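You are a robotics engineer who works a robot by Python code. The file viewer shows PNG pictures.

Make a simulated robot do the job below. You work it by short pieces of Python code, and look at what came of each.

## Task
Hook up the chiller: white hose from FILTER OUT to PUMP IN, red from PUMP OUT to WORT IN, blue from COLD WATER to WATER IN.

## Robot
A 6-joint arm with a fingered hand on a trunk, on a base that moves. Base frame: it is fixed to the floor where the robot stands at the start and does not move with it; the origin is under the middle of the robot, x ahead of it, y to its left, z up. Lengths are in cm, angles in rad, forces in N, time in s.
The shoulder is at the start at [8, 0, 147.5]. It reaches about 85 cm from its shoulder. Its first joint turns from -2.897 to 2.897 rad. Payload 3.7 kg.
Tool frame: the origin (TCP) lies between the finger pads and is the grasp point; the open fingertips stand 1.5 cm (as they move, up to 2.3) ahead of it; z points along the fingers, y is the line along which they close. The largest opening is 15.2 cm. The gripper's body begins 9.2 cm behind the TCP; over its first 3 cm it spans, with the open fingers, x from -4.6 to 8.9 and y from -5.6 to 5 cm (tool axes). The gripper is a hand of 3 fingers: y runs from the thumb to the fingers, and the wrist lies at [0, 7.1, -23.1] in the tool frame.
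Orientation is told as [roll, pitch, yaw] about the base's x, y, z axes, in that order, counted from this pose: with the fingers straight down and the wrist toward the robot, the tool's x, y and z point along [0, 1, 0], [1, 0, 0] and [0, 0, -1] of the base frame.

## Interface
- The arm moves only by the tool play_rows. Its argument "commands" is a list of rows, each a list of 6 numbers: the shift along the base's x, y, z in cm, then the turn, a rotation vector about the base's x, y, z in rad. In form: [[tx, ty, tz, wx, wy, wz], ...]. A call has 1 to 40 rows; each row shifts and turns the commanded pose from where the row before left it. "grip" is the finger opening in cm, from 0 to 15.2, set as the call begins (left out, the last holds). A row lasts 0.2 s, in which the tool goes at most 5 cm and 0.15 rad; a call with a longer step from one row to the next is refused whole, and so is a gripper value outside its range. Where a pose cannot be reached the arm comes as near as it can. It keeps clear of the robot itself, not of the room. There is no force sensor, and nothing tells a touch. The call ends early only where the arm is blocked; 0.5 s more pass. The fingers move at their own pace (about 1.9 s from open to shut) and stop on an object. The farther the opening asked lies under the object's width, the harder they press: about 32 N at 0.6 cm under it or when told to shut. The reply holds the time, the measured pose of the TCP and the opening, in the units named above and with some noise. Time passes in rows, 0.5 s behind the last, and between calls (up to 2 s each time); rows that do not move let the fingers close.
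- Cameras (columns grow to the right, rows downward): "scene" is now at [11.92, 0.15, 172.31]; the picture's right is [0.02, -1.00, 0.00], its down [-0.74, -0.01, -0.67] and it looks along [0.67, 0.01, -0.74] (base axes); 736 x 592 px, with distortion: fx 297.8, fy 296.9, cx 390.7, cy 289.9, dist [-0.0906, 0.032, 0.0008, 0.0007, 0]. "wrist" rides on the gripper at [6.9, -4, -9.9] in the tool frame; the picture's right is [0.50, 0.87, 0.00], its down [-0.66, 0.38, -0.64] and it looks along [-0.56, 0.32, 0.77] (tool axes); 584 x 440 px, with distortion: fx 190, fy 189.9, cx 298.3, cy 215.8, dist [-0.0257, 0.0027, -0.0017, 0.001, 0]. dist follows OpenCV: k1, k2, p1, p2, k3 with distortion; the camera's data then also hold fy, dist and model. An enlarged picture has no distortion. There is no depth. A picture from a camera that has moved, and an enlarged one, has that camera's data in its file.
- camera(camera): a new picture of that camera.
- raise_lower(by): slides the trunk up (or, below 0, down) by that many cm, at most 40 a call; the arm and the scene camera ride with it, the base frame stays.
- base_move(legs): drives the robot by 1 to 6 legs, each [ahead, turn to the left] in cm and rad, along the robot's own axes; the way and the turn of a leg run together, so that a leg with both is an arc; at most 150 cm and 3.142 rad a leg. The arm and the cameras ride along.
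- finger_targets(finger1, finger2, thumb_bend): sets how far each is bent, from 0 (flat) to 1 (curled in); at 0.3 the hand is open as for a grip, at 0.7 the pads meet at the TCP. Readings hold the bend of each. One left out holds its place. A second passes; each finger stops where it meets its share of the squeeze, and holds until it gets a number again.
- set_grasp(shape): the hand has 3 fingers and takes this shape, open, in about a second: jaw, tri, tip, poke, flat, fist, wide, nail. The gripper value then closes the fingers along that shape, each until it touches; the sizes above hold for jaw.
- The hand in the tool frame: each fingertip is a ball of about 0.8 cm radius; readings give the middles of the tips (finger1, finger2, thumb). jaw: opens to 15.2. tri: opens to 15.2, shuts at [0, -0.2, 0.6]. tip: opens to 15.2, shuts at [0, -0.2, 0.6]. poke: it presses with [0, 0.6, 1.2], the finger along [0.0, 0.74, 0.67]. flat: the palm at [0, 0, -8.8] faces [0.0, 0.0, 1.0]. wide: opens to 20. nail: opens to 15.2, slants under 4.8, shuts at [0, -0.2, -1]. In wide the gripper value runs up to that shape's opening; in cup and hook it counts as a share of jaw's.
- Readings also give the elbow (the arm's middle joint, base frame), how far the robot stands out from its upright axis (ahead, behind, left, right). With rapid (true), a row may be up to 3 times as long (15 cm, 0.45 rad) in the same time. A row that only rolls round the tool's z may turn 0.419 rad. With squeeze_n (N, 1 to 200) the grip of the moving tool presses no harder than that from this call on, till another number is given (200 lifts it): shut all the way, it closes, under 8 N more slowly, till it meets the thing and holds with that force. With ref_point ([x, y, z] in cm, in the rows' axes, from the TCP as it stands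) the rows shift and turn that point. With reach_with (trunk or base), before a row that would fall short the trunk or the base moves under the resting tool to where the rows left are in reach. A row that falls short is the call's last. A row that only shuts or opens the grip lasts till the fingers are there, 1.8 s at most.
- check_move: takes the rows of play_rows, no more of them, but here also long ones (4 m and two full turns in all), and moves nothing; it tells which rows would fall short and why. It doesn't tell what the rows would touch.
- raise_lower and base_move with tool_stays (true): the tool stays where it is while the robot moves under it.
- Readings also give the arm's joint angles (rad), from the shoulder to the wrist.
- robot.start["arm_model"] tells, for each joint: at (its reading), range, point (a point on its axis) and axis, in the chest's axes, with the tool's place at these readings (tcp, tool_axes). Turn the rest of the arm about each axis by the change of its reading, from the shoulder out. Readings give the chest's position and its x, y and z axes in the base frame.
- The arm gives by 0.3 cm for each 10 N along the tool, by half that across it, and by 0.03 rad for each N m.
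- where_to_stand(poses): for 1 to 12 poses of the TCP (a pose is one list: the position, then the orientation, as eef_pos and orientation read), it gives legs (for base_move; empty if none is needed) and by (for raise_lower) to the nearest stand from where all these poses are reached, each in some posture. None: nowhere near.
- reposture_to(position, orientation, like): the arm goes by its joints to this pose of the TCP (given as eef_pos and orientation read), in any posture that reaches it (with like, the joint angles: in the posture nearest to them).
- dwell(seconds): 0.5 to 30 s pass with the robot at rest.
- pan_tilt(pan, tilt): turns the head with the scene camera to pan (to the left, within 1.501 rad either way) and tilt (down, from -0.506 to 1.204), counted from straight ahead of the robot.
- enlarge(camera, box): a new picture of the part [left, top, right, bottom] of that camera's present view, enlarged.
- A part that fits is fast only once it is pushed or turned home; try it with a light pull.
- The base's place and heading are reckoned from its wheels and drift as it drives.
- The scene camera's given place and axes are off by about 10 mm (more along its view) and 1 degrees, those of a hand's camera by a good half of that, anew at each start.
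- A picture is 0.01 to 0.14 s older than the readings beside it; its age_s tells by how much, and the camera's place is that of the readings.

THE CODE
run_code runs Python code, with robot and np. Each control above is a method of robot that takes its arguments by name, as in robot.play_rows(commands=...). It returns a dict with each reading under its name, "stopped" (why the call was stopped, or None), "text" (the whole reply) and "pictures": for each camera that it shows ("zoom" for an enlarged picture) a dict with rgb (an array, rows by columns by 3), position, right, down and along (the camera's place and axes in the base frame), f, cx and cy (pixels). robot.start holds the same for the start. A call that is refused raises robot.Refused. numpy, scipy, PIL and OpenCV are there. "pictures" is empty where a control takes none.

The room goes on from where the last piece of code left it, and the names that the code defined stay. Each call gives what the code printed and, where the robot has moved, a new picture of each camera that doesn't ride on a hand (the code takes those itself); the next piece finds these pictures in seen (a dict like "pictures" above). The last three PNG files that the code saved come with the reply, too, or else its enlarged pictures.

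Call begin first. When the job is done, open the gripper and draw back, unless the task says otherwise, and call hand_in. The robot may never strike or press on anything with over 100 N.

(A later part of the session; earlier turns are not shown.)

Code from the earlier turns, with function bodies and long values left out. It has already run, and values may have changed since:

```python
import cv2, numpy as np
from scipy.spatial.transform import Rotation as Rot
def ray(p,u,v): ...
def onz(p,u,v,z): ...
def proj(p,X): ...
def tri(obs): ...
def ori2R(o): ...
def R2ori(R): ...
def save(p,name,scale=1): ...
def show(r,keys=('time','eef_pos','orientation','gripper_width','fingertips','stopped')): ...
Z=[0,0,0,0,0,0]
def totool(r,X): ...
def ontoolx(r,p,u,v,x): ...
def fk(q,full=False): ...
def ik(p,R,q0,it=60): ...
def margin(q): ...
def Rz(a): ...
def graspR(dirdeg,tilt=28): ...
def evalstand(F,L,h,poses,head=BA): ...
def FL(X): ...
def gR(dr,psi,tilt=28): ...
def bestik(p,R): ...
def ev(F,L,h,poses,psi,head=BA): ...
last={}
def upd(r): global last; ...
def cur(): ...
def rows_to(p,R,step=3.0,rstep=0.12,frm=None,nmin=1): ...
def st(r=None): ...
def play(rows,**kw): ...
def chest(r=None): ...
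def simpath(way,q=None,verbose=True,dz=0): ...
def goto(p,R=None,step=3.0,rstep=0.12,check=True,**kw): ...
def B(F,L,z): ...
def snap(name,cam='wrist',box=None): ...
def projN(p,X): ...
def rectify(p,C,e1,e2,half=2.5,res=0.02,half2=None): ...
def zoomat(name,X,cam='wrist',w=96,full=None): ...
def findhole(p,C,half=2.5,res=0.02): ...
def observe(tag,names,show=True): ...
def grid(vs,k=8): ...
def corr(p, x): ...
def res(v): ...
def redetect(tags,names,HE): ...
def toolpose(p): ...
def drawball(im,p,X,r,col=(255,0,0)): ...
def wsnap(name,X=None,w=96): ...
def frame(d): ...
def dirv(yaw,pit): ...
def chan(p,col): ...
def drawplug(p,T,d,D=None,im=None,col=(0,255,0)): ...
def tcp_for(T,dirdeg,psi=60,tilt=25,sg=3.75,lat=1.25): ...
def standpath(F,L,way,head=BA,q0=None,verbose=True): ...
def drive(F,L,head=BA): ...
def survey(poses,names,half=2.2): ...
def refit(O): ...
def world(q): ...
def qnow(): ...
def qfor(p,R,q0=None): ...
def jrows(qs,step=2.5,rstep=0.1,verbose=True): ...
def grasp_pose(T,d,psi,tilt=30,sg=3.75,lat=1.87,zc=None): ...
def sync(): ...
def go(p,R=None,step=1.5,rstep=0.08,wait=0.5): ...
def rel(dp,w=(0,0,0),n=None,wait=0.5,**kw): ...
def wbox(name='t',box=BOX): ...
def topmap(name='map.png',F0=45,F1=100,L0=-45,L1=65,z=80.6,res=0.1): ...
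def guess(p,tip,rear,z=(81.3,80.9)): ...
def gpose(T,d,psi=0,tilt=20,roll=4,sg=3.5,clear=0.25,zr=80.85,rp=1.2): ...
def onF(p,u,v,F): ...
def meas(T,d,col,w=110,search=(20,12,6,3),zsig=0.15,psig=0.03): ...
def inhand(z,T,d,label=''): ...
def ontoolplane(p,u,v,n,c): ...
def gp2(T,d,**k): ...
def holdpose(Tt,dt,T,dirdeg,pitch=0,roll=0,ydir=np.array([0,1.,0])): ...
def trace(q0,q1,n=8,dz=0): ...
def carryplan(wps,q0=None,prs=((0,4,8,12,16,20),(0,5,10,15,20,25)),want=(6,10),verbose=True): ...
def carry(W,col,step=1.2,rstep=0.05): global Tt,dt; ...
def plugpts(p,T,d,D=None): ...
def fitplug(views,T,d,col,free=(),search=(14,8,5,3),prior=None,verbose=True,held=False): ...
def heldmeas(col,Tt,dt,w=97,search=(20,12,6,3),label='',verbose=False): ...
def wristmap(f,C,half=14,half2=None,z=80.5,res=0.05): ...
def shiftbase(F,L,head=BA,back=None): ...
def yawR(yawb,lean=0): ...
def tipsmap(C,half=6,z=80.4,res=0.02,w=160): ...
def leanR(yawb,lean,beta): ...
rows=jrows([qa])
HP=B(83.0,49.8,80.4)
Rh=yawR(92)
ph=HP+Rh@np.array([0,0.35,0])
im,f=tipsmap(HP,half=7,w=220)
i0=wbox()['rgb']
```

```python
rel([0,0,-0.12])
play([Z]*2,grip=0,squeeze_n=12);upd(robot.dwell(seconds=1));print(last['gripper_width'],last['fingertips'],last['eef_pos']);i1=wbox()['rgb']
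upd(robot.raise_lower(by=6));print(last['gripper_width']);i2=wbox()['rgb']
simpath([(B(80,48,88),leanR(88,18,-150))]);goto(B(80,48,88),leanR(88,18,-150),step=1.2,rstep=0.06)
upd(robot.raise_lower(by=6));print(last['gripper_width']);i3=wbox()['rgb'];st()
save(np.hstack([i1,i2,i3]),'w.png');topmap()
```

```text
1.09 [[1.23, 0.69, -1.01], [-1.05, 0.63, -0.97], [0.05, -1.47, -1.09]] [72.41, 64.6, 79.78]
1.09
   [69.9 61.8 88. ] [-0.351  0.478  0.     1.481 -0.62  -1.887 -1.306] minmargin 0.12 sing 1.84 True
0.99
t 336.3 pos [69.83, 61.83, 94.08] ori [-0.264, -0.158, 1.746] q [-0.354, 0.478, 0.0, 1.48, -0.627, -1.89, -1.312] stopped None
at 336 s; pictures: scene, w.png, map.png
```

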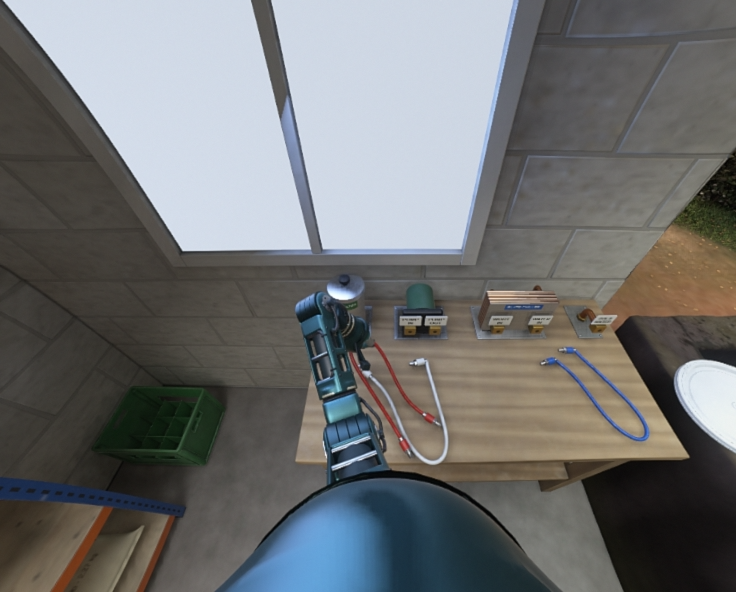

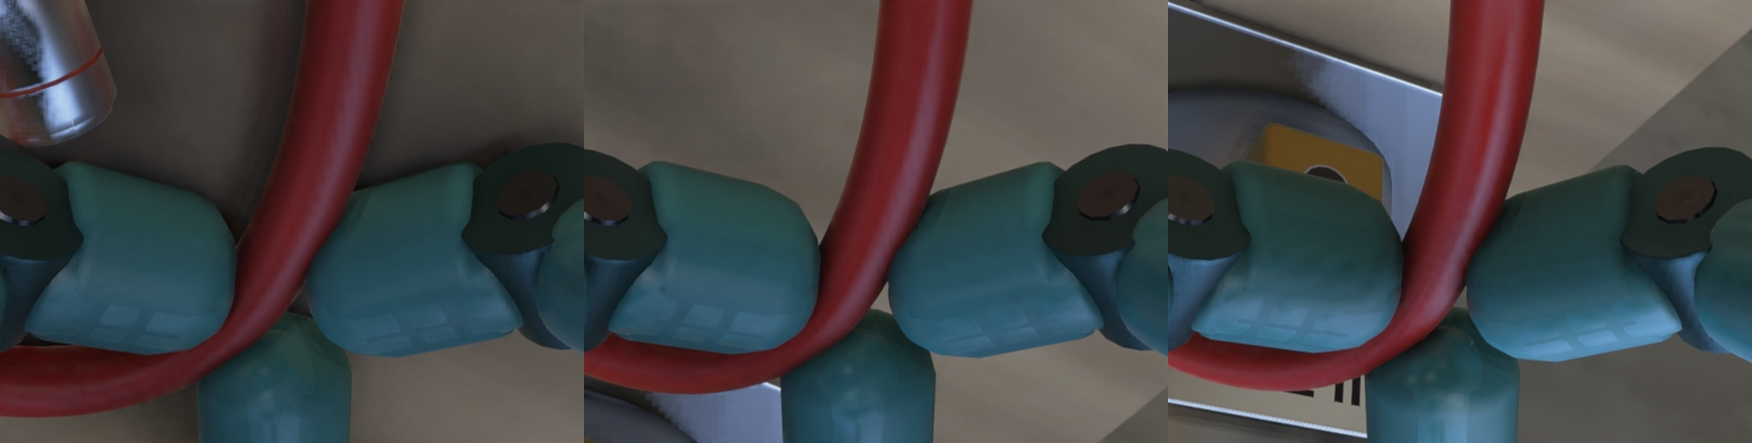

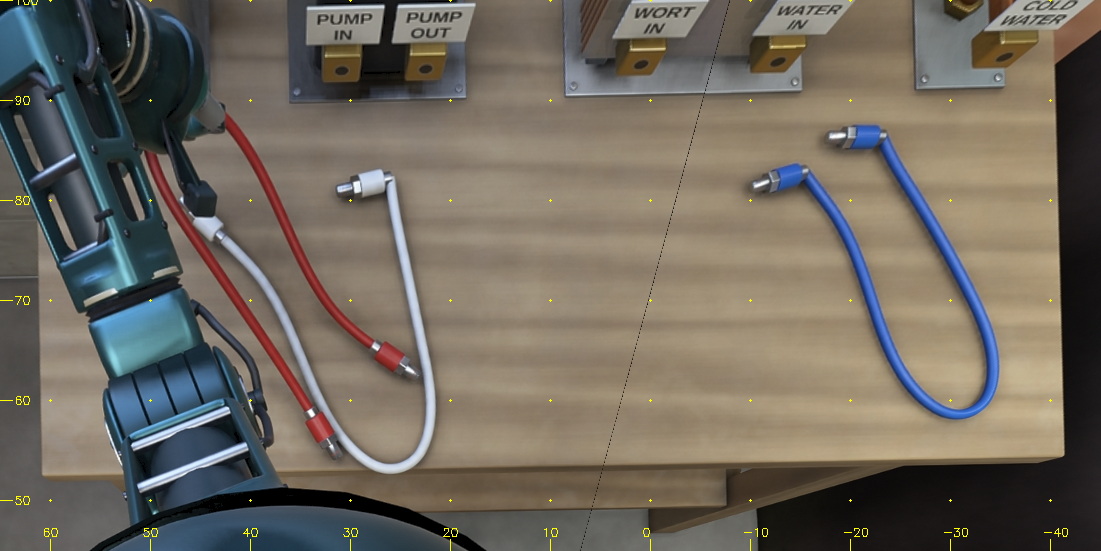

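```python
print(last['trunk travel left (down, up)'])
way=[(B(79,46,96),leanR(85,35,-155))];simpath(way);goto(*way[0],step=1.2,rstep=0.06)
upd(robot.raise_lower(by=8));print(last['gripper_width']);i1=wbox()['rgb']
way=[(B(79,41,108),leanR(75,52,-165))];simpath(way);goto(*way[0],step=1.2,rstep=0.06);print(last['gripper_width']);i2=wbox()['rgb'];st()
save(np.hstack([i1[:440],i2[:440],snap('t')['rgb']]),'w.png');topmap()
```

```text
[-75.2, 8.8]
   [69.3 59.6 96. ] [-0.306  0.255  0.     1.835 -0.571 -1.763 -1.191] minmargin 0.15 sing 1.76 True
0.97
   [ 70.2  54.7 108. ] [-0.219  0.089  0.     2.061 -0.572 -1.611 -0.99 ] minmargin 0.29 sing 1.61 True
0.97
t 341.3 pos [70.19, 54.74, 108.14] ori [-0.846, -0.402, 1.67] q [-0.229, 0.089, 0.0, 2.07, -0.586, -1.62, -0.983] stopped None
at 341 s; pictures: scene, w.png, map.png
```

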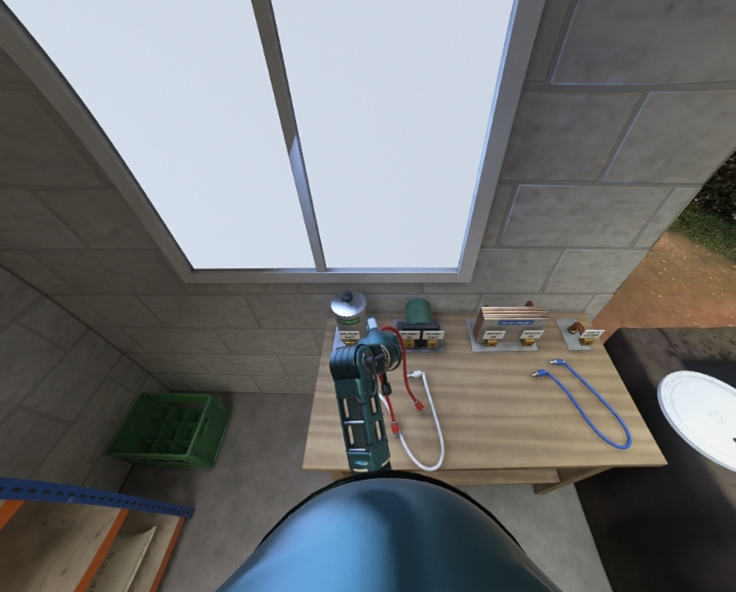

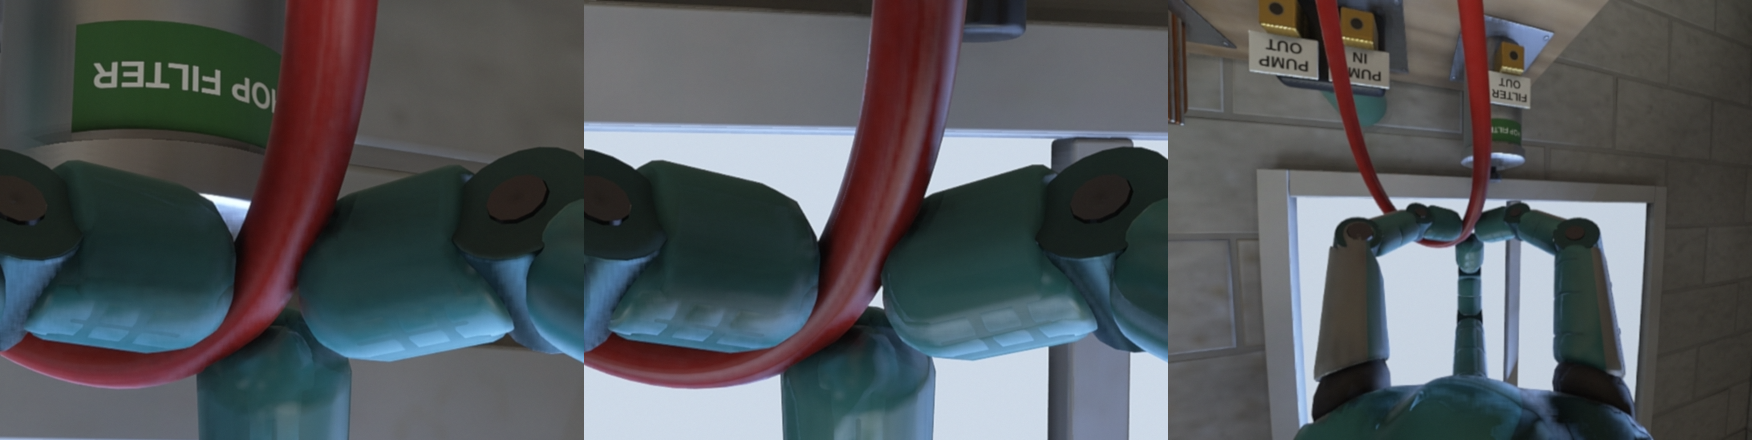

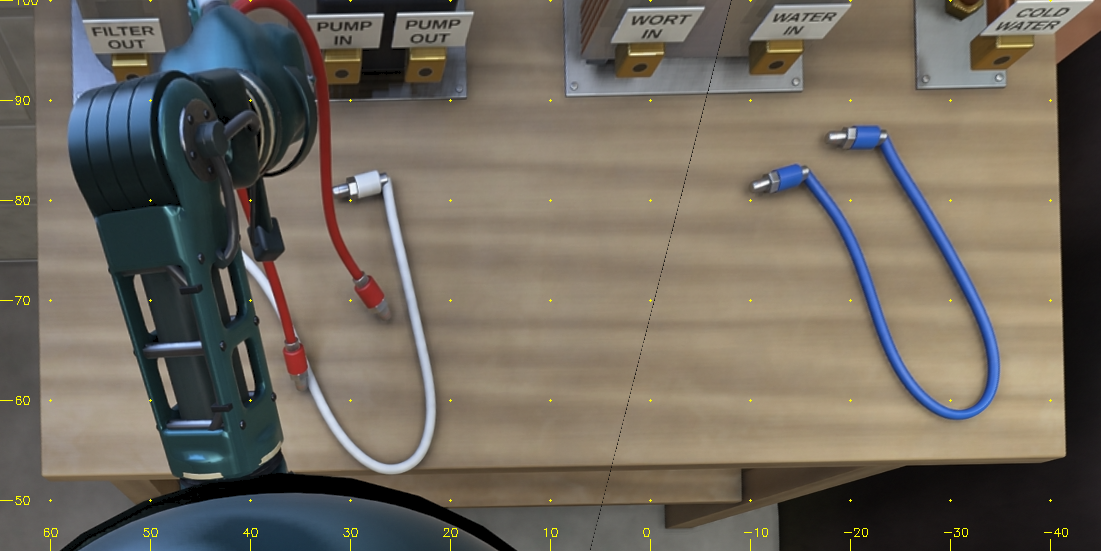

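```python
way=[(B(78,38,114),leanR(70,62,-170)),(B(77,35,119),leanR(65,68,-175))]
more=[(B(78,24,119),leanR(40,72,175)),(B(78,12,118),leanR(10,72,160)),(B(78,2,116),leanR(-20,70,145)),(B(72,-4,110),leanR(-40,62,135))]
simpath(way+more)
for w in way: goto(*w,step=1.2,rstep=0.06)
upd(robot.dwell(seconds=2));print(last['gripper_width']);st()
p=snap('s','scene',[300,300,500,480]);save(np.hstack([wbox()['rgb'],cv2.resize(p['rgb'],(554,443))]),'w.png',1.3)
```

```text
[ 69.8  51.6 114. ] [-0.175  0.033  0.     2.26  -0.594 -1.605 -0.943] minmargin 0.31 sing 1.6 True
   [ 69.3  48.4 119. ] [-0.132  0.035  0.     2.401 -0.628 -1.652 -0.94 ] minmargin 0.17 sing 1.63 True
   [ 72.3  37.8 119. ] [ 0.207  0.085  0.     2.336 -0.396 -1.653 -0.781] minmargin 0.17 sing 1.65 True
   [ 74.5  26.  118. ] [ 0.464  0.209  0.     2.163 -0.264 -1.712 -0.547] minmargin 0.26 sing 1.66 True
   [ 76.3  16.2 116. ] [ 0.613  0.353  0.     1.904 -0.171 -1.715 -0.224] minmargin 0.29 sing 1.71 True
   [ 71.5   9.2 110. ] [ 0.782  0.353  0.     1.764 -0.06  -1.731 -0.069] minmargin 0.28 sing 1.72 True
0.92
t 346.6 pos [69.29, 48.45, 118.99] ori [-1.135, -0.482, 1.633] q [-0.131, 0.037, 0.0, 2.407, -0.625, -1.655, -0.948] stopped None
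at 347 s; pictures: scene, w.png
```

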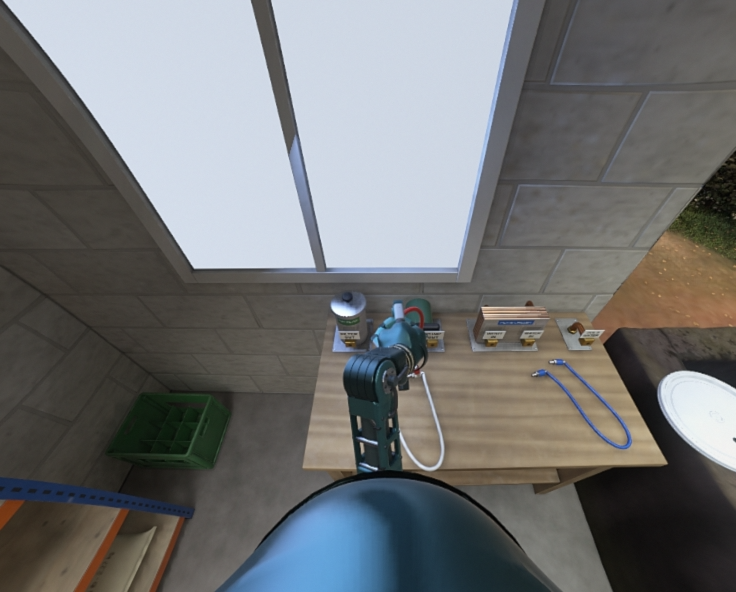

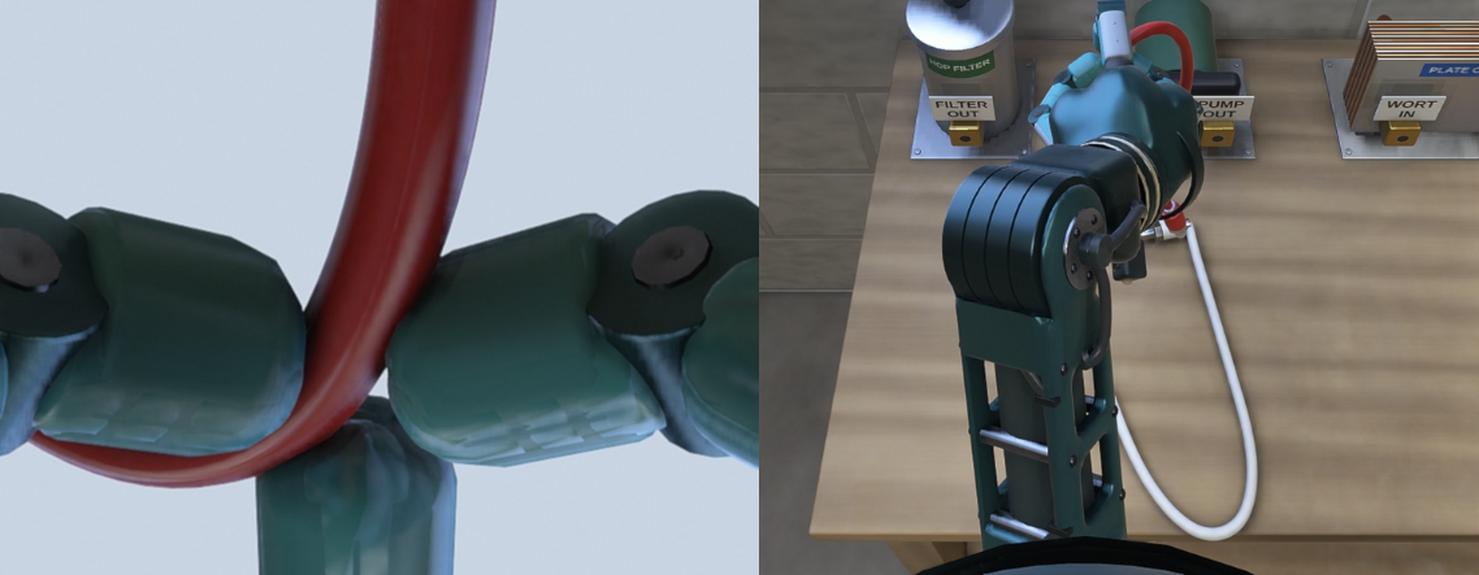

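```python
more=[(B(77,24,119),leanR(45,70,168)),(B(77,12,119),leanR(22,70,150)),(B(76,2,118),leanR(0,70,133)),(B(72,-4,114),leanR(-20,66,118)),(B(64,-8,107),leanR(-35,56,108)),(B(57,-8,98),leanR(-50,42,100)),(B(54,-4,90),leanR(-65,30,100)),(B(53,2,84),leanR(-80,20,110))]
simpath(more)
```

```text
[ 71.3  37.6 119. ] [ 0.081  0.069  0.     2.337 -0.664 -1.658 -0.818] minmargin 0.17 sing 1.65 True
   [ 73.5  25.8 119. ] [ 0.3    0.211  0.     2.162 -0.684 -1.711 -0.674] minmargin 0.26 sing 1.67 True
   [ 74.4  15.8 118. ] [ 0.444  0.348  0.     1.918 -0.716 -1.731 -0.443] minmargin 0.28 sing 1.72 True
   [ 71.5   9.2 114. ] [ 0.549  0.407  0.     1.722 -0.699 -1.788 -0.205] minmargin 0.22 sing 1.75 True
   [ 64.4   3.8 107. ] [ 0.736  0.383  0.     1.617 -0.555 -1.831 -0.111] minmargin 0.18 sing 1.8 True
   [57.5  2.5 98. ] [ 0.9    0.37   0.     1.43  -0.35  -1.854  0.012] minmargin 0.15 sing 1.85 True
   [53.8  5.9 90. ] [ 0.995  0.338  0.     1.258 -0.094 -1.806  0.178] minmargin 0.15 sing 1.81 True
   [51.7 11.6 84. ] [ 1.056  0.283  0.     1.137  0.17  -1.736  0.326] minmargin 0.21 sing 1.74 True
at 347 s; pictures: none, as the robot has not moved
```

```python
for w in more[:3]: goto(*w,step=1.2,rstep=0.05);print(last['gripper_width'])
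upd(robot.dwell(seconds=2));st()
p=snap('s','scene',[380,290,620,480]);save(np.hstack([wbox()['rgb'],cv2.resize(p['rgb'],(554,443))]),'w.png',1.3);save(snap('t'),'v.png')
```

```text
0.92
0.92
0.91
t 358.3 pos [74.39, 15.89, 118.1] ori [-1.111, -0.705, 0.63] q [0.445, 0.346, 0.0, 1.929, -0.71, -1.733, -0.447] stopped None
at 359 s; pictures: scene, w.png, v.png
```

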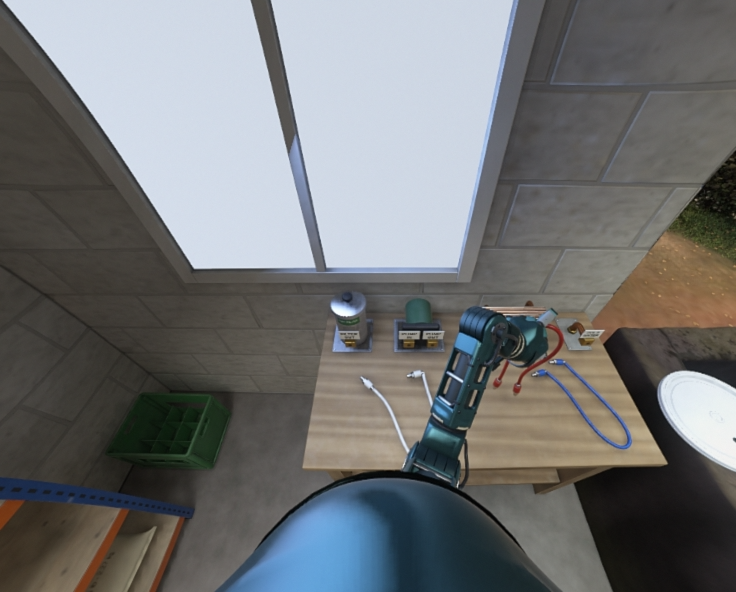

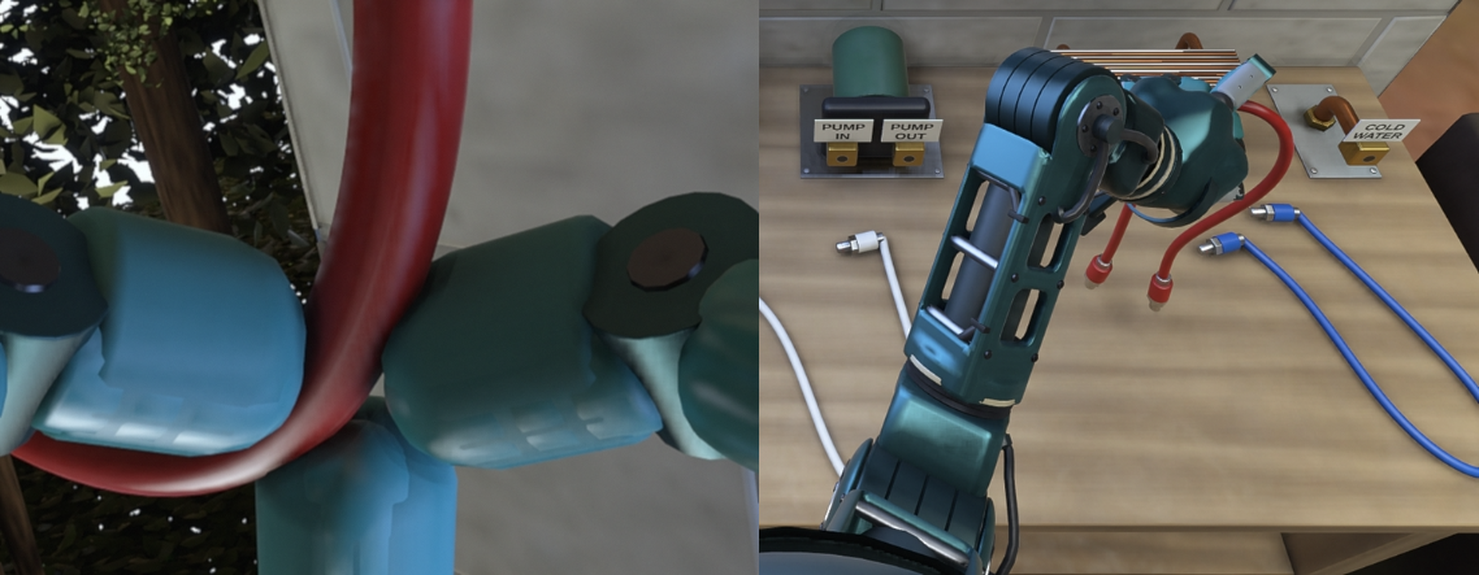

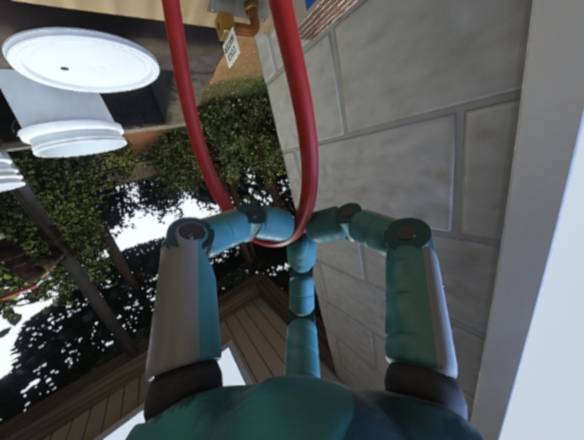

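```python
way=[(B(81,9,118),leanR(-20,68,115)),(B(80,8,114),leanR(-28,65,108)),(B(73,1,111),leanR(-35,60,102)),(B(65,-5,104),leanR(-45,50,98))]
more=[(B(58,-7,96),leanR(-58,38,98)),(B(54,-4,89),leanR(-72,28,100)),(B(53,2,84),leanR(-90,15,110))]
simpath(way+more)
```

```text
[ 78.   23.6 118. ] [ 0.164  0.571  0.     1.556 -0.895 -2.022  0.027] minmargin -0.02 sing 1.84 True
   [ 77.2  22.4 114. ] [ 0.189  0.592  0.     1.398 -0.814 -2.03   0.216] minmargin -0.02 sing 2.03 True
   [ 71.6  14.3 111. ] [ 0.392  0.513  0.     1.49  -0.734 -2.028  0.144] minmargin -0.03 sing 2.03 True
   [ 64.8   6.9 104. ] [ 0.655  0.447  0.     1.454 -0.513 -1.952  0.133] minmargin -0.01 sing 1.95 True
   [58.3  3.7 96. ] [ 0.895  0.41   0.     1.324 -0.241 -1.857  0.159] minmargin 0.07 sing 1.86 True
   [53.8  5.9 89. ] [ 1.023  0.361  0.     1.194 -0.009 -1.778  0.261] minmargin 0.17 sing 1.78 True
   [51.7 11.6 84. ] [ 1.093  0.342  0.     1.043  0.277 -1.753  0.451] minmargin 0.23 sing 1.75 True
at 359 s; pictures: none, as the robot has not moved
```

```python
way=[(B(81,7,118),leanR(-12,72,124)),(B(80,6,114),leanR(-18,69,118)),(B(73,0,111),leanR(-28,64,112)),(B(65,-5,104),leanR(-42,53,104))]
simpath(way+more)
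for w in way: goto(*w,step=1.0,rstep=0.05);print(last['gripper_width'])
st();topmap();save(wbox()['rgb'],'w.png')
```

```text
[ 78.4  21.6 118. ] [ 0.228  0.471  0.     1.686 -0.856 -1.847 -0.089] minmargin 0.16 sing 1.77 True
   [ 77.6  20.5 114. ] [ 0.242  0.481  0.     1.547 -0.83  -1.859  0.051] minmargin 0.15 sing 1.85 True
   [ 71.8  13.3 111. ] [ 0.433  0.408  0.     1.63  -0.714 -1.874  0.029] minmargin 0.13 sing 1.87 True
   [ 64.8   6.9 104. ] [ 0.667  0.379  0.     1.544 -0.506 -1.874  0.081] minmargin 0.13 sing 1.87 True
   [58.3  3.7 96. ] [ 0.895  0.41   0.     1.324 -0.241 -1.857  0.159] minmargin 0.13 sing 1.86 True
   [53.8  5.9 89. ] [ 1.023  0.361  0.     1.194 -0.009 -1.778  0.261] minmargin 0.17 sing 1.78 True
   [51.7 11.6 84. ] [ 1.093  0.342  0.     1.043  0.277 -1.753  0.451] minmargin 0.23 sing 1.75 True
0.88
0.88
0.85
0.84
t 369.8 pos [64.9, 6.76, 103.85] ori [-0.634, -0.721, -0.302] q [0.667, 0.384, 0.0, 1.538, -0.504, -1.876, 0.08] stopped None
at 370 s; pictures: scene, map.png, w.png
```

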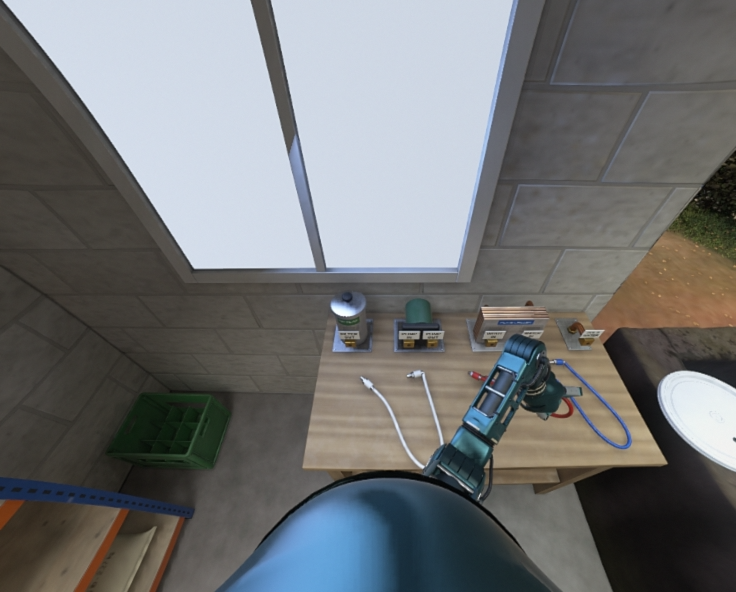

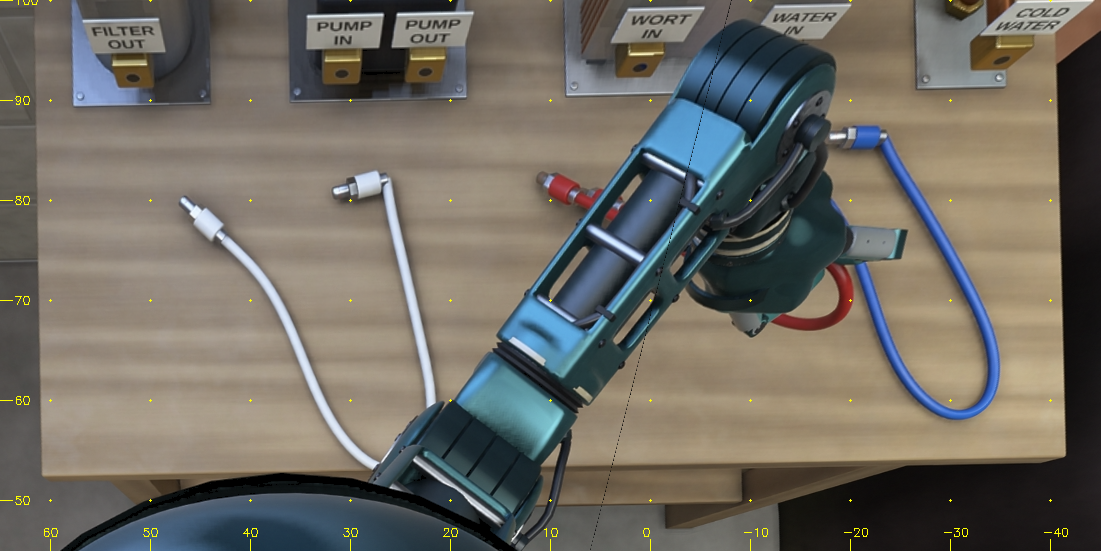

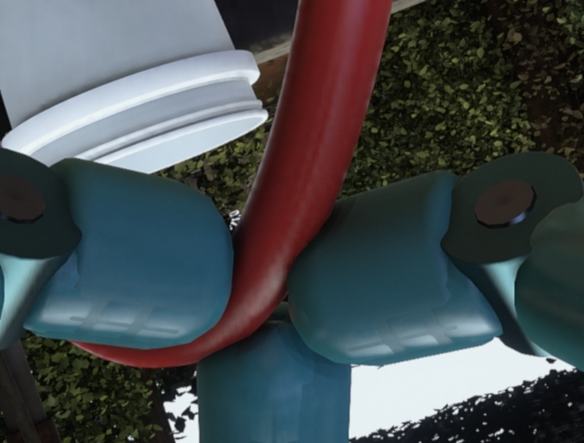

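```python
more=[(B(57,-4,97),leanR(-56,40,104)),(B(52,-1,90),leanR(-72,28,104)),(B(51,4,84),leanR(-90,15,110))]
simpath(more)
for w in more: goto(*w,step=1.0,rstep=0.05);print(last['gripper_width'])
st();topmap();save(snap('t'),'w.png',1.3)
```

```text
[56.8  6.5 97. ] [ 0.889  0.278  0.     1.569 -0.226 -1.908  0.105] minmargin 0.1 sing 1.89 True
   [51.3  8.5 90. ] [ 1.047  0.232  0.     1.435  0.015 -1.88   0.23 ] minmargin 0.1 sing 1.88 True
   [49.4 13.2 84. ] [ 1.116  0.245  0.     1.199  0.272 -1.816  0.445] minmargin 0.13 sing 1.82 True
0.84
0.82
0.8
t 377.1 pos [49.52, 13.01, 84.04] ori [0.088, -0.244, -1.395] q [1.114, 0.253, 0.0, 1.185, 0.269, -1.813, 0.443] stopped None
at 377 s; pictures: scene, map.png, w.png
```

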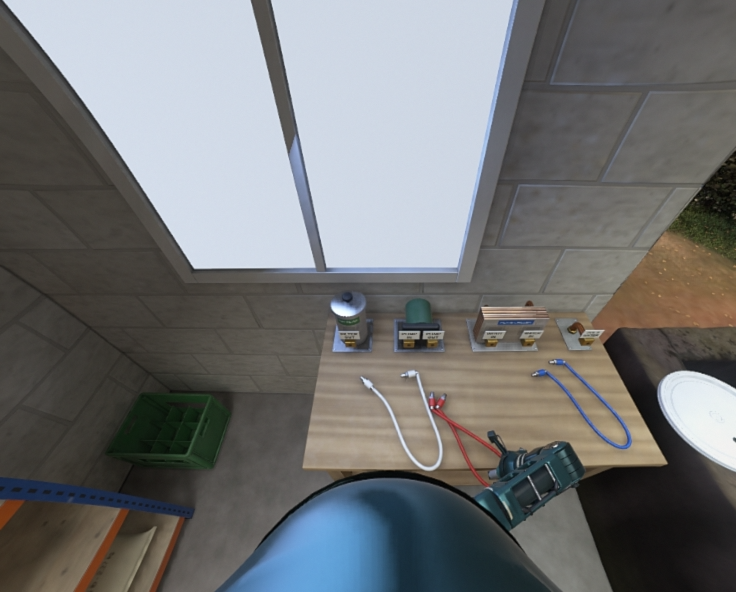

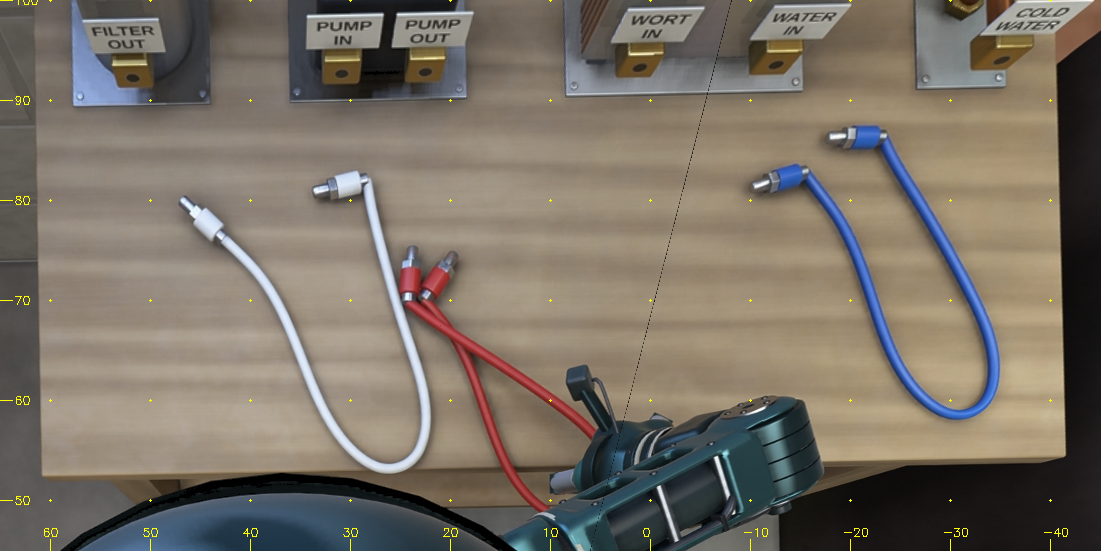

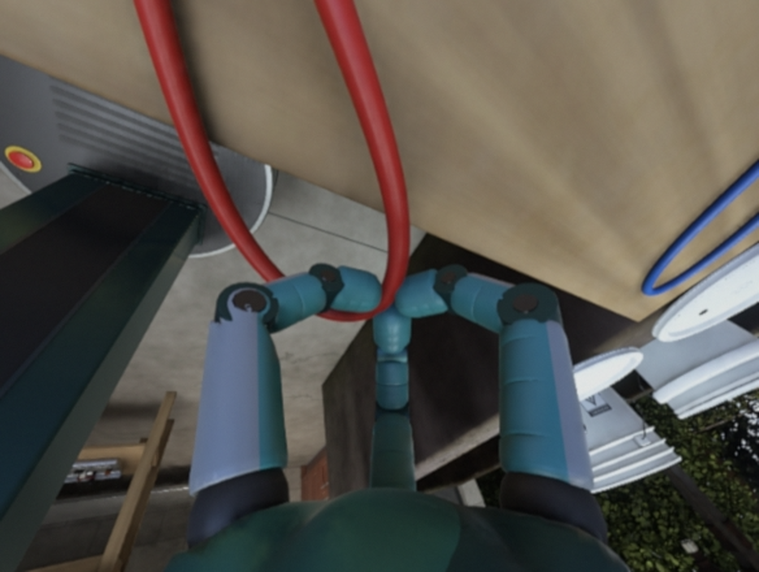

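```python
more=[(B(53,-2,84),leanR(-103,10,120)),(B(56,0,83.5),leanR(-122,5,130)),(B(57,3,83),leanR(-135,0,130))]
simpath(more)
for w in more: goto(*w,step=1.0,rstep=0.04);print(last['gripper_width'])
st();topmap();save(snap('t'),'w.png',1.3)
```

```text
[52.5  7.7 84. ] [ 1.186  0.585  0.     0.608  0.401 -1.621  0.506] minmargin 0.23 sing 1.62 True
   [55.1 10.2 83.5] [ 1.146  0.615  0.     0.508  0.59  -1.492  0.798] minmargin 0.42 sing 1.49 True
   [55.5 13.3 83. ] [ 1.1    0.516  0.     0.673  0.663 -1.466  1.094] minmargin 0.52 sing 1.47 True
0.77
0.77
0.77
t 383.1 pos [55.32, 13.33, 82.98] ori [0.006, -0.001, -2.178] q [1.101, 0.506, 0.0, 0.684, 0.667, -1.463, 1.094] stopped None
at 383 s; pictures: scene, map.png, w.png
```

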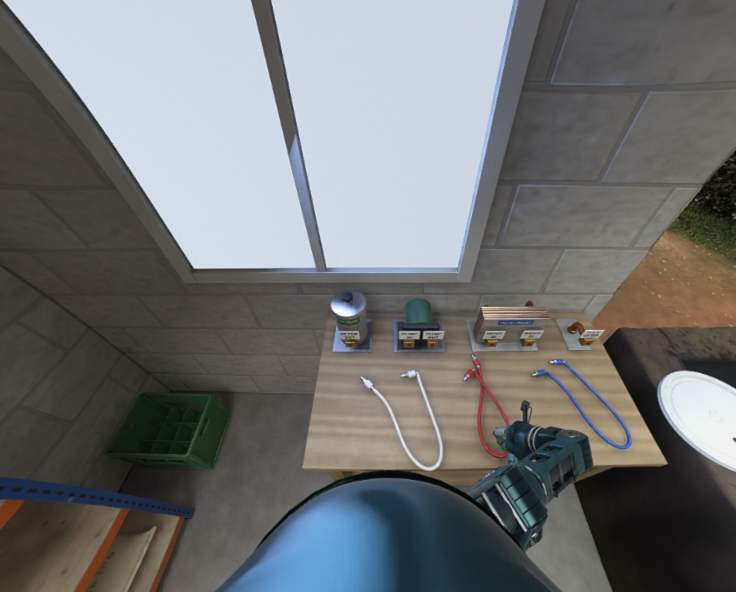

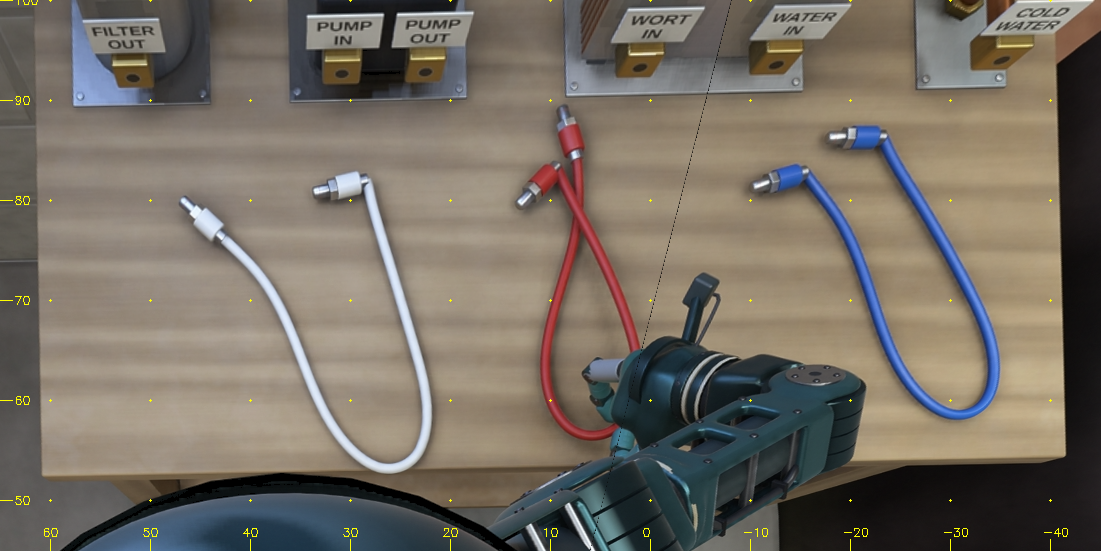

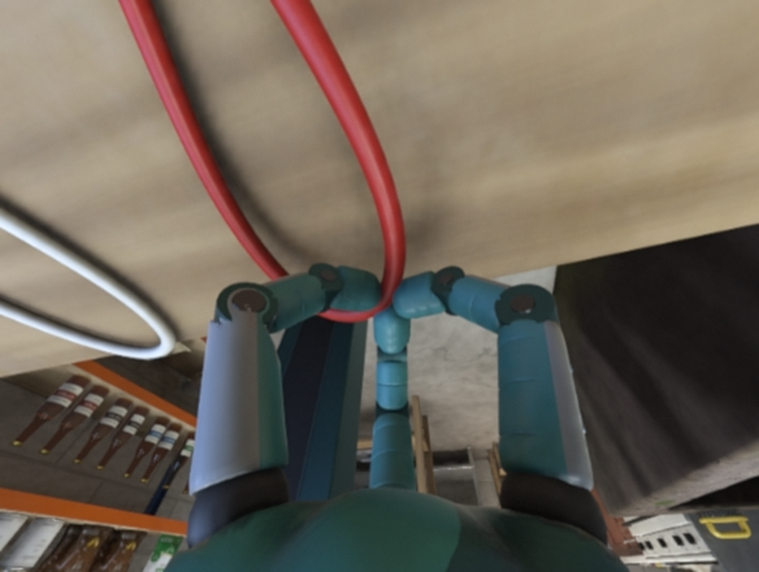

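```python
goto(B(55.5,5,83),leanR(-132,0,130),step=1.0,rstep=0.04)
upd(robot.raise_lower(by=-2.7));st()
play([Z]*4,grip=4.2);print(last['gripper_width'])
upd(robot.raise_lower(by=2.5))
simpath([(B(55.5,5,88),leanR(-132,0,130)),(B(60,18,96),yawR(-110,25))])
goto(B(55.5,5,88),None,step=1.0);goto(B(60,18,96),yawR(-110,25));goto(B(66,46,98),yawR(-100,30));topmap();st()
```

```text
t 385.2 pos [53.62, 14.81, 80.36] ori [-0.001, 0.001, -2.117] q [1.107, 0.415, 0.0, 0.848, 0.644, -1.564, 1.093] stopped None
4.14
   [53.7 15.  88. ] [ 1.106  0.344  0.     1.166  0.656 -1.756  1.246] minmargin 0.25 sing 1.67 True
   [55.7 28.6 96. ] [ 1.008 -0.013  0.     1.829  0.967 -1.947  1.08 ] minmargin 0.06 sing 1.82 True
t 393.8 pos [56.45, 57.56, 98.12] ori [0.516, 0.092, -1.537] q [-0.141, -0.237, 0.0, 2.112, 0.644, -1.204, 1.674] stopped None
at 394 s; pictures: scene, map.png
```

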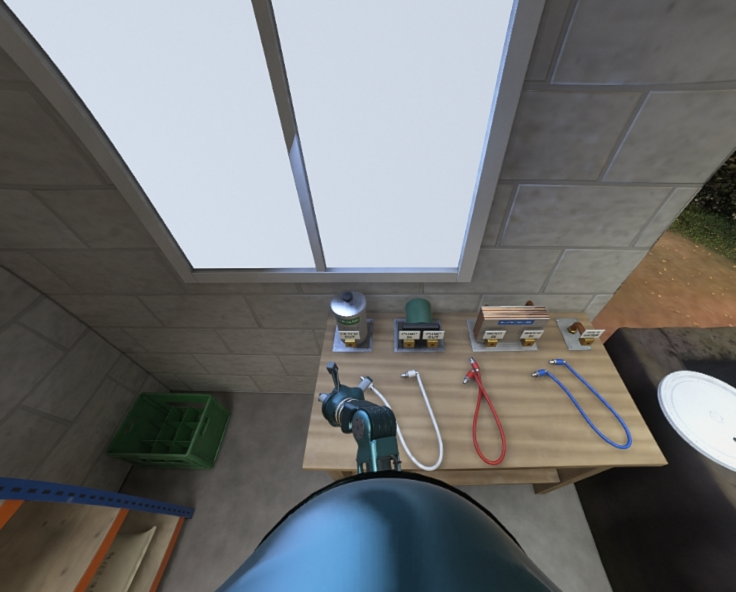

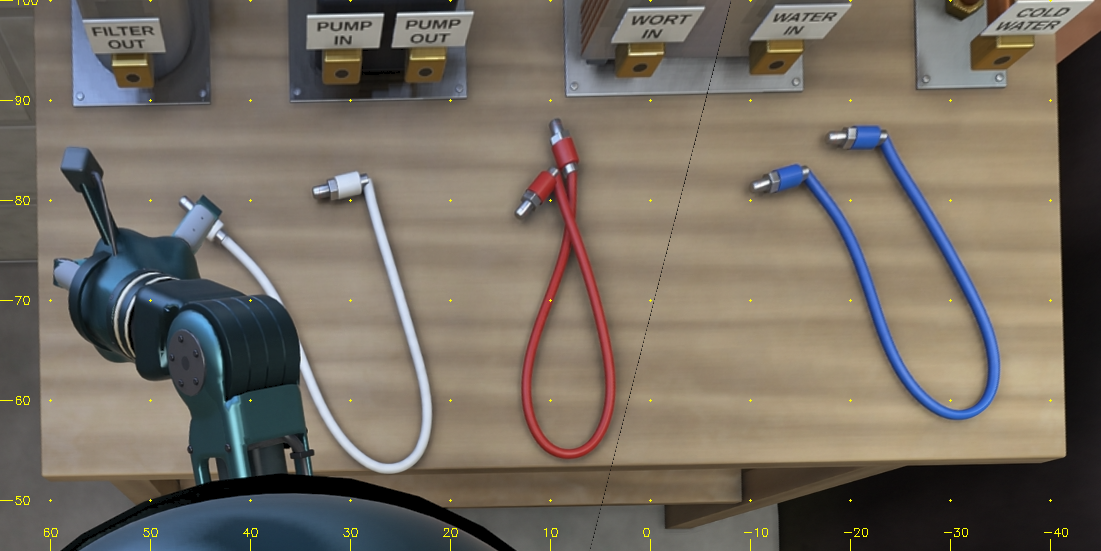

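```python
upd(robot.set_grasp(shape='jaw'));play([Z],grip=5,squeeze_n=200)
upd(robot.finger_targets(finger1=0.695,finger2=0.695,thumb_bend=0.54));print(last['fingertips'])
def gp3(T,d,**k):
    pit=np.degrees(np.arcsin(d[2]))
    k=dict(dict(tilt=20+pit,roll=-1,sg=3.58,rp=1.0,clear=0.12),**k)
    return gpose(T,d,zr=(T-(k['sg']+0.8)*d)[2]-0.05,**k)
T=B(81.2,46.4,81.6);d=dirv(np.radians(52),0.14)
pg,Rg=gp3(T,d)
upd(robot.raise_lower(by=-6))
simpath([(pg+[0,0,4],Rg),(pg,Rg)])
go(pg+[0,0,4],Rg,step=2)
T,d,z,vis=meas(T,d,'w',w=130,search=(40,25,12,6,3),zsig=0.3,psig=0.05);inhand(z,T,d);save(vis,'v.png',1.3)
```

```text
[[1.0, 0.58, 0.55], [-0.98, 0.56, 0.63], [0.0, -3.96, 0.65]]
   [70.2 56.5 85.9] [ 0.141  0.464  0.     1.016  0.795 -1.773  0.58 ] minmargin 0.23 sing 1.31 True
   [70.2 56.5 81.9] [ 0.141  0.526  0.     0.746  0.776 -1.625  0.431] minmargin 0.3 sing 1.62 True
at [79.399 42.711 85.827] err [ 0.092 -0.039 -0.074] [ 0.055 -0.31  -0.221] None
tip [80.372 46.368 81.648] yaw 58.88 pitch 8.69 res 0.11 n 69 sd [0.013 0.014 0.069 0.004 0.01 ] {}
 tip in tool [ 0.772 -2.045  5.196] dir [ 0.935 -0.124  0.333]  f1 s=1.72 lat=-2.34 up=4.40 | f2 s=3.36 lat=-2.09 up=3.84 | th s=2.00 lat=2.20 up=4.01 |
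at 402 s; pictures: scene, v.png
```

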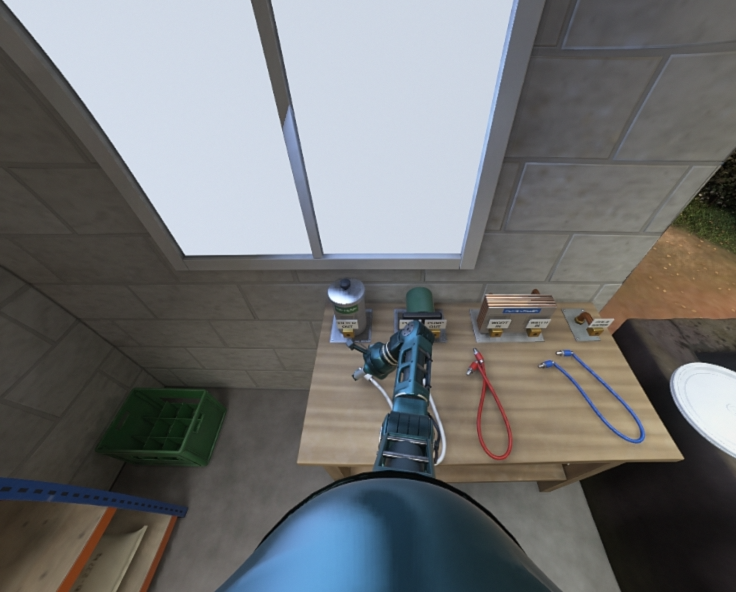

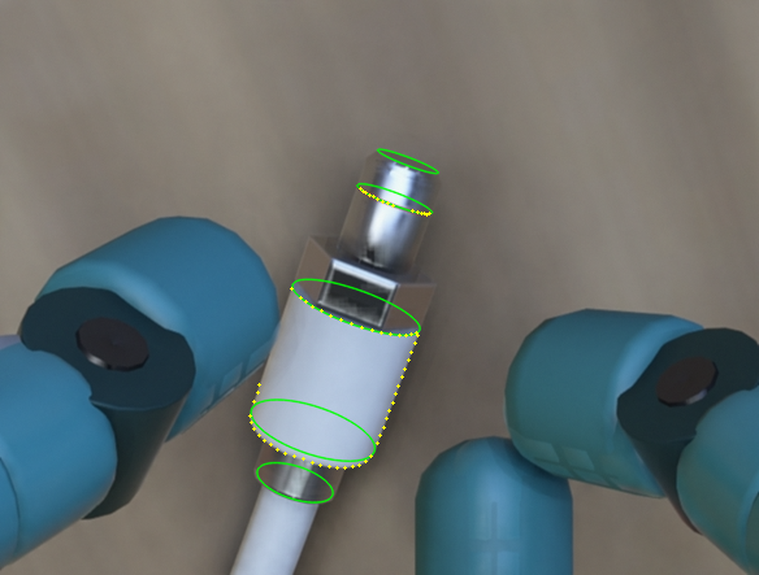

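```python
def servo_pick(col,dz,**k):
    global T,d,z,vis
    pg,Rg=gp3(T,d,**k);tp,R=z['tool'];pg=pg+[0,0,dz]
    qfor(pg,Rg)
    rel(pg-tp,Rot.from_matrix(Rg@R.T).as_rotvec())
    T,d,z,vis=meas(T,d,col,w=105);inhand(z,T,d)
servo_pick('w',2.0,rp=1.08);servo_pick('w',0.7,rp=1.08);servo_pick('w',0.0,rp=1.08);st();save(vis,'v.png',1.3)
```

```text
tip [80.291 46.248 81.693] yaw 58.86 pitch 8.97 res 0.17 n 81 sd [0.01  0.008 0.037 0.003 0.007] {}
 tip in tool [ 2.232 -1.524  3.861] dir [ 0.942 -0.003  0.336]  f1 s=2.34 lat=-2.07 up=2.61 | f2 s=4.00 lat=-2.01 up=2.05 | th s=3.17 lat=2.41 up=2.32 |
tip [80.255 46.519 81.603] yaw 59.5 pitch 8.95 res 0.04 n 75 sd [0.01  0.008 0.032 0.003 0.006] {}
 tip in tool [ 2.914 -1.415  2.744] dir [ 0.941 -0.013  0.337]  f1 s=2.63 lat=-1.91 up=1.33 | f2 s=4.29 lat=-1.83 up=0.77 | th s=3.42 lat=2.57 up=1.03 |
tip [80.34  46.586 81.748] yaw 59.57 pitch 8.98 res 0.07 n 61 sd [0.01  0.008 0.031 0.003 0.006] {}
 tip in tool [ 3.288 -1.524  2.189] dir [ 0.937 -0.006  0.349]  f1 s=2.79 lat=-2.03 up=0.64 | f2 s=4.44 lat=-1.96 up=0.06 | th s=3.60 lat=2.45 up=0.33 |
t 407.0 pos [69.8, 56.3, 81.93] ori [0.513, 0.017, -0.535] q [0.159, 0.6, 0.0, 0.593, 0.735, -1.658, 0.264] stopped None
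at 407 s; pictures: scene, v.png
```

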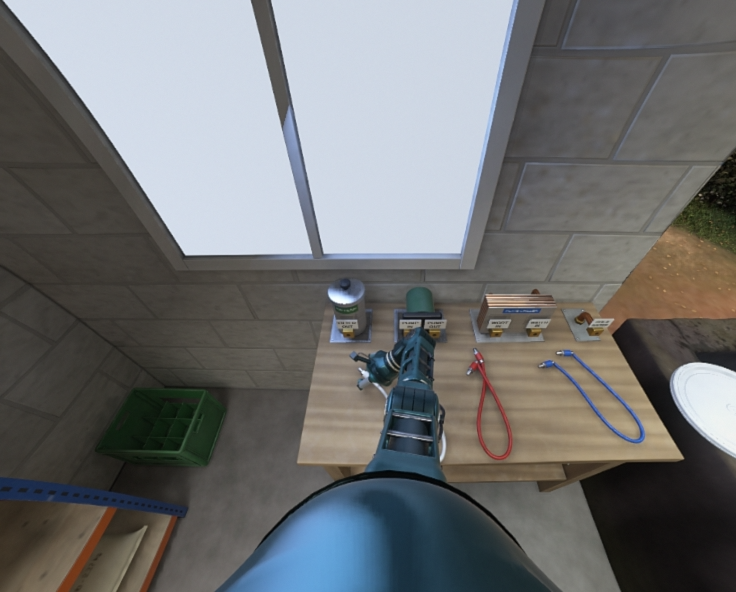

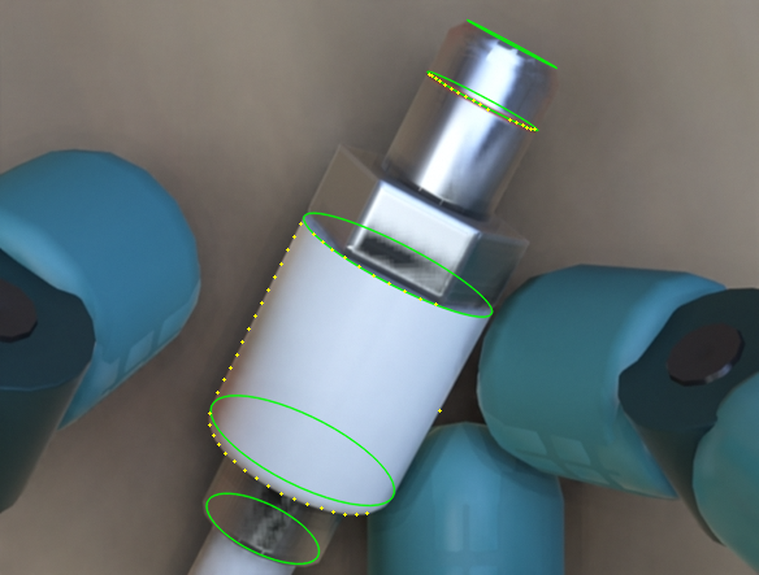

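```python
rel([0,0,-0.12]);T,d,z,vis=meas(T,d,'w',w=105);Tt,dt=inhand(z,T,d)
r=upd(robot.finger_targets(thumb_bend=0.66));upd(robot.dwell(seconds=1));print(last['fingertips'],last['bend'])
Tt,dt,z,v1=heldmeas('w',Tt+[0,0.5,0.1],dt,w=105)
rel([0,0,3.5]);print(last['fingertips'],last['bend'])
Tt,dt,z,v2=heldmeas('w',Tt,dt,w=105,verbose=True)
save(np.hstack([v1,v2]),'v.png',1.3)
```

```text
tip [80.167 46.408 81.635] yaw 59.62 pitch 8.97 res 0.04 n 63 sd [0.01  0.007 0.031 0.003 0.006] {}
 tip in tool [ 3.299 -1.57   2.056] dir [ 0.938 -0.006  0.348]  f1 s=2.75 lat=-2.07 up=0.52 | f2 s=4.40 lat=-2.00 up=-0.06 | th s=3.57 lat=2.41 up=0.21 |
[[1.13, 0.55, 0.75], [-0.97, 0.6, 0.77], [-0.1, -2.36, 0.99]] [0.67, 0.68, 0.65]
 tip in tool [ 3.189 -0.857  2.461] dir [0.911 0.056 0.408]  f1 s=2.50 lat=-1.56 up=0.69 | f2 s=4.40 lat=-1.70 up=-0.19 | th s=3.68 lat=1.30 up=0.03 |
[[1.13, 0.55, 0.75], [-1.03, 0.61, 0.74], [-0.1, -2.36, 0.99]] [0.67, 0.68, 0.65]
tip [80.881 46.156 84.846] yaw 57.15 pitch 7.59 res 0.27 n 45 sd [0.02  0.016 0.035 0.007 0.008] {}
 tip in tool [ 3.217 -0.813  2.402] dir [0.928 0.036 0.372]  f1 s=2.50 lat=-1.47 up=0.73 | f2 s=4.51 lat=-1.59 up=-0.07 | th s=3.66 lat=1.41 up=0.11 |
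at 412 s; pictures: scene, v.png
```

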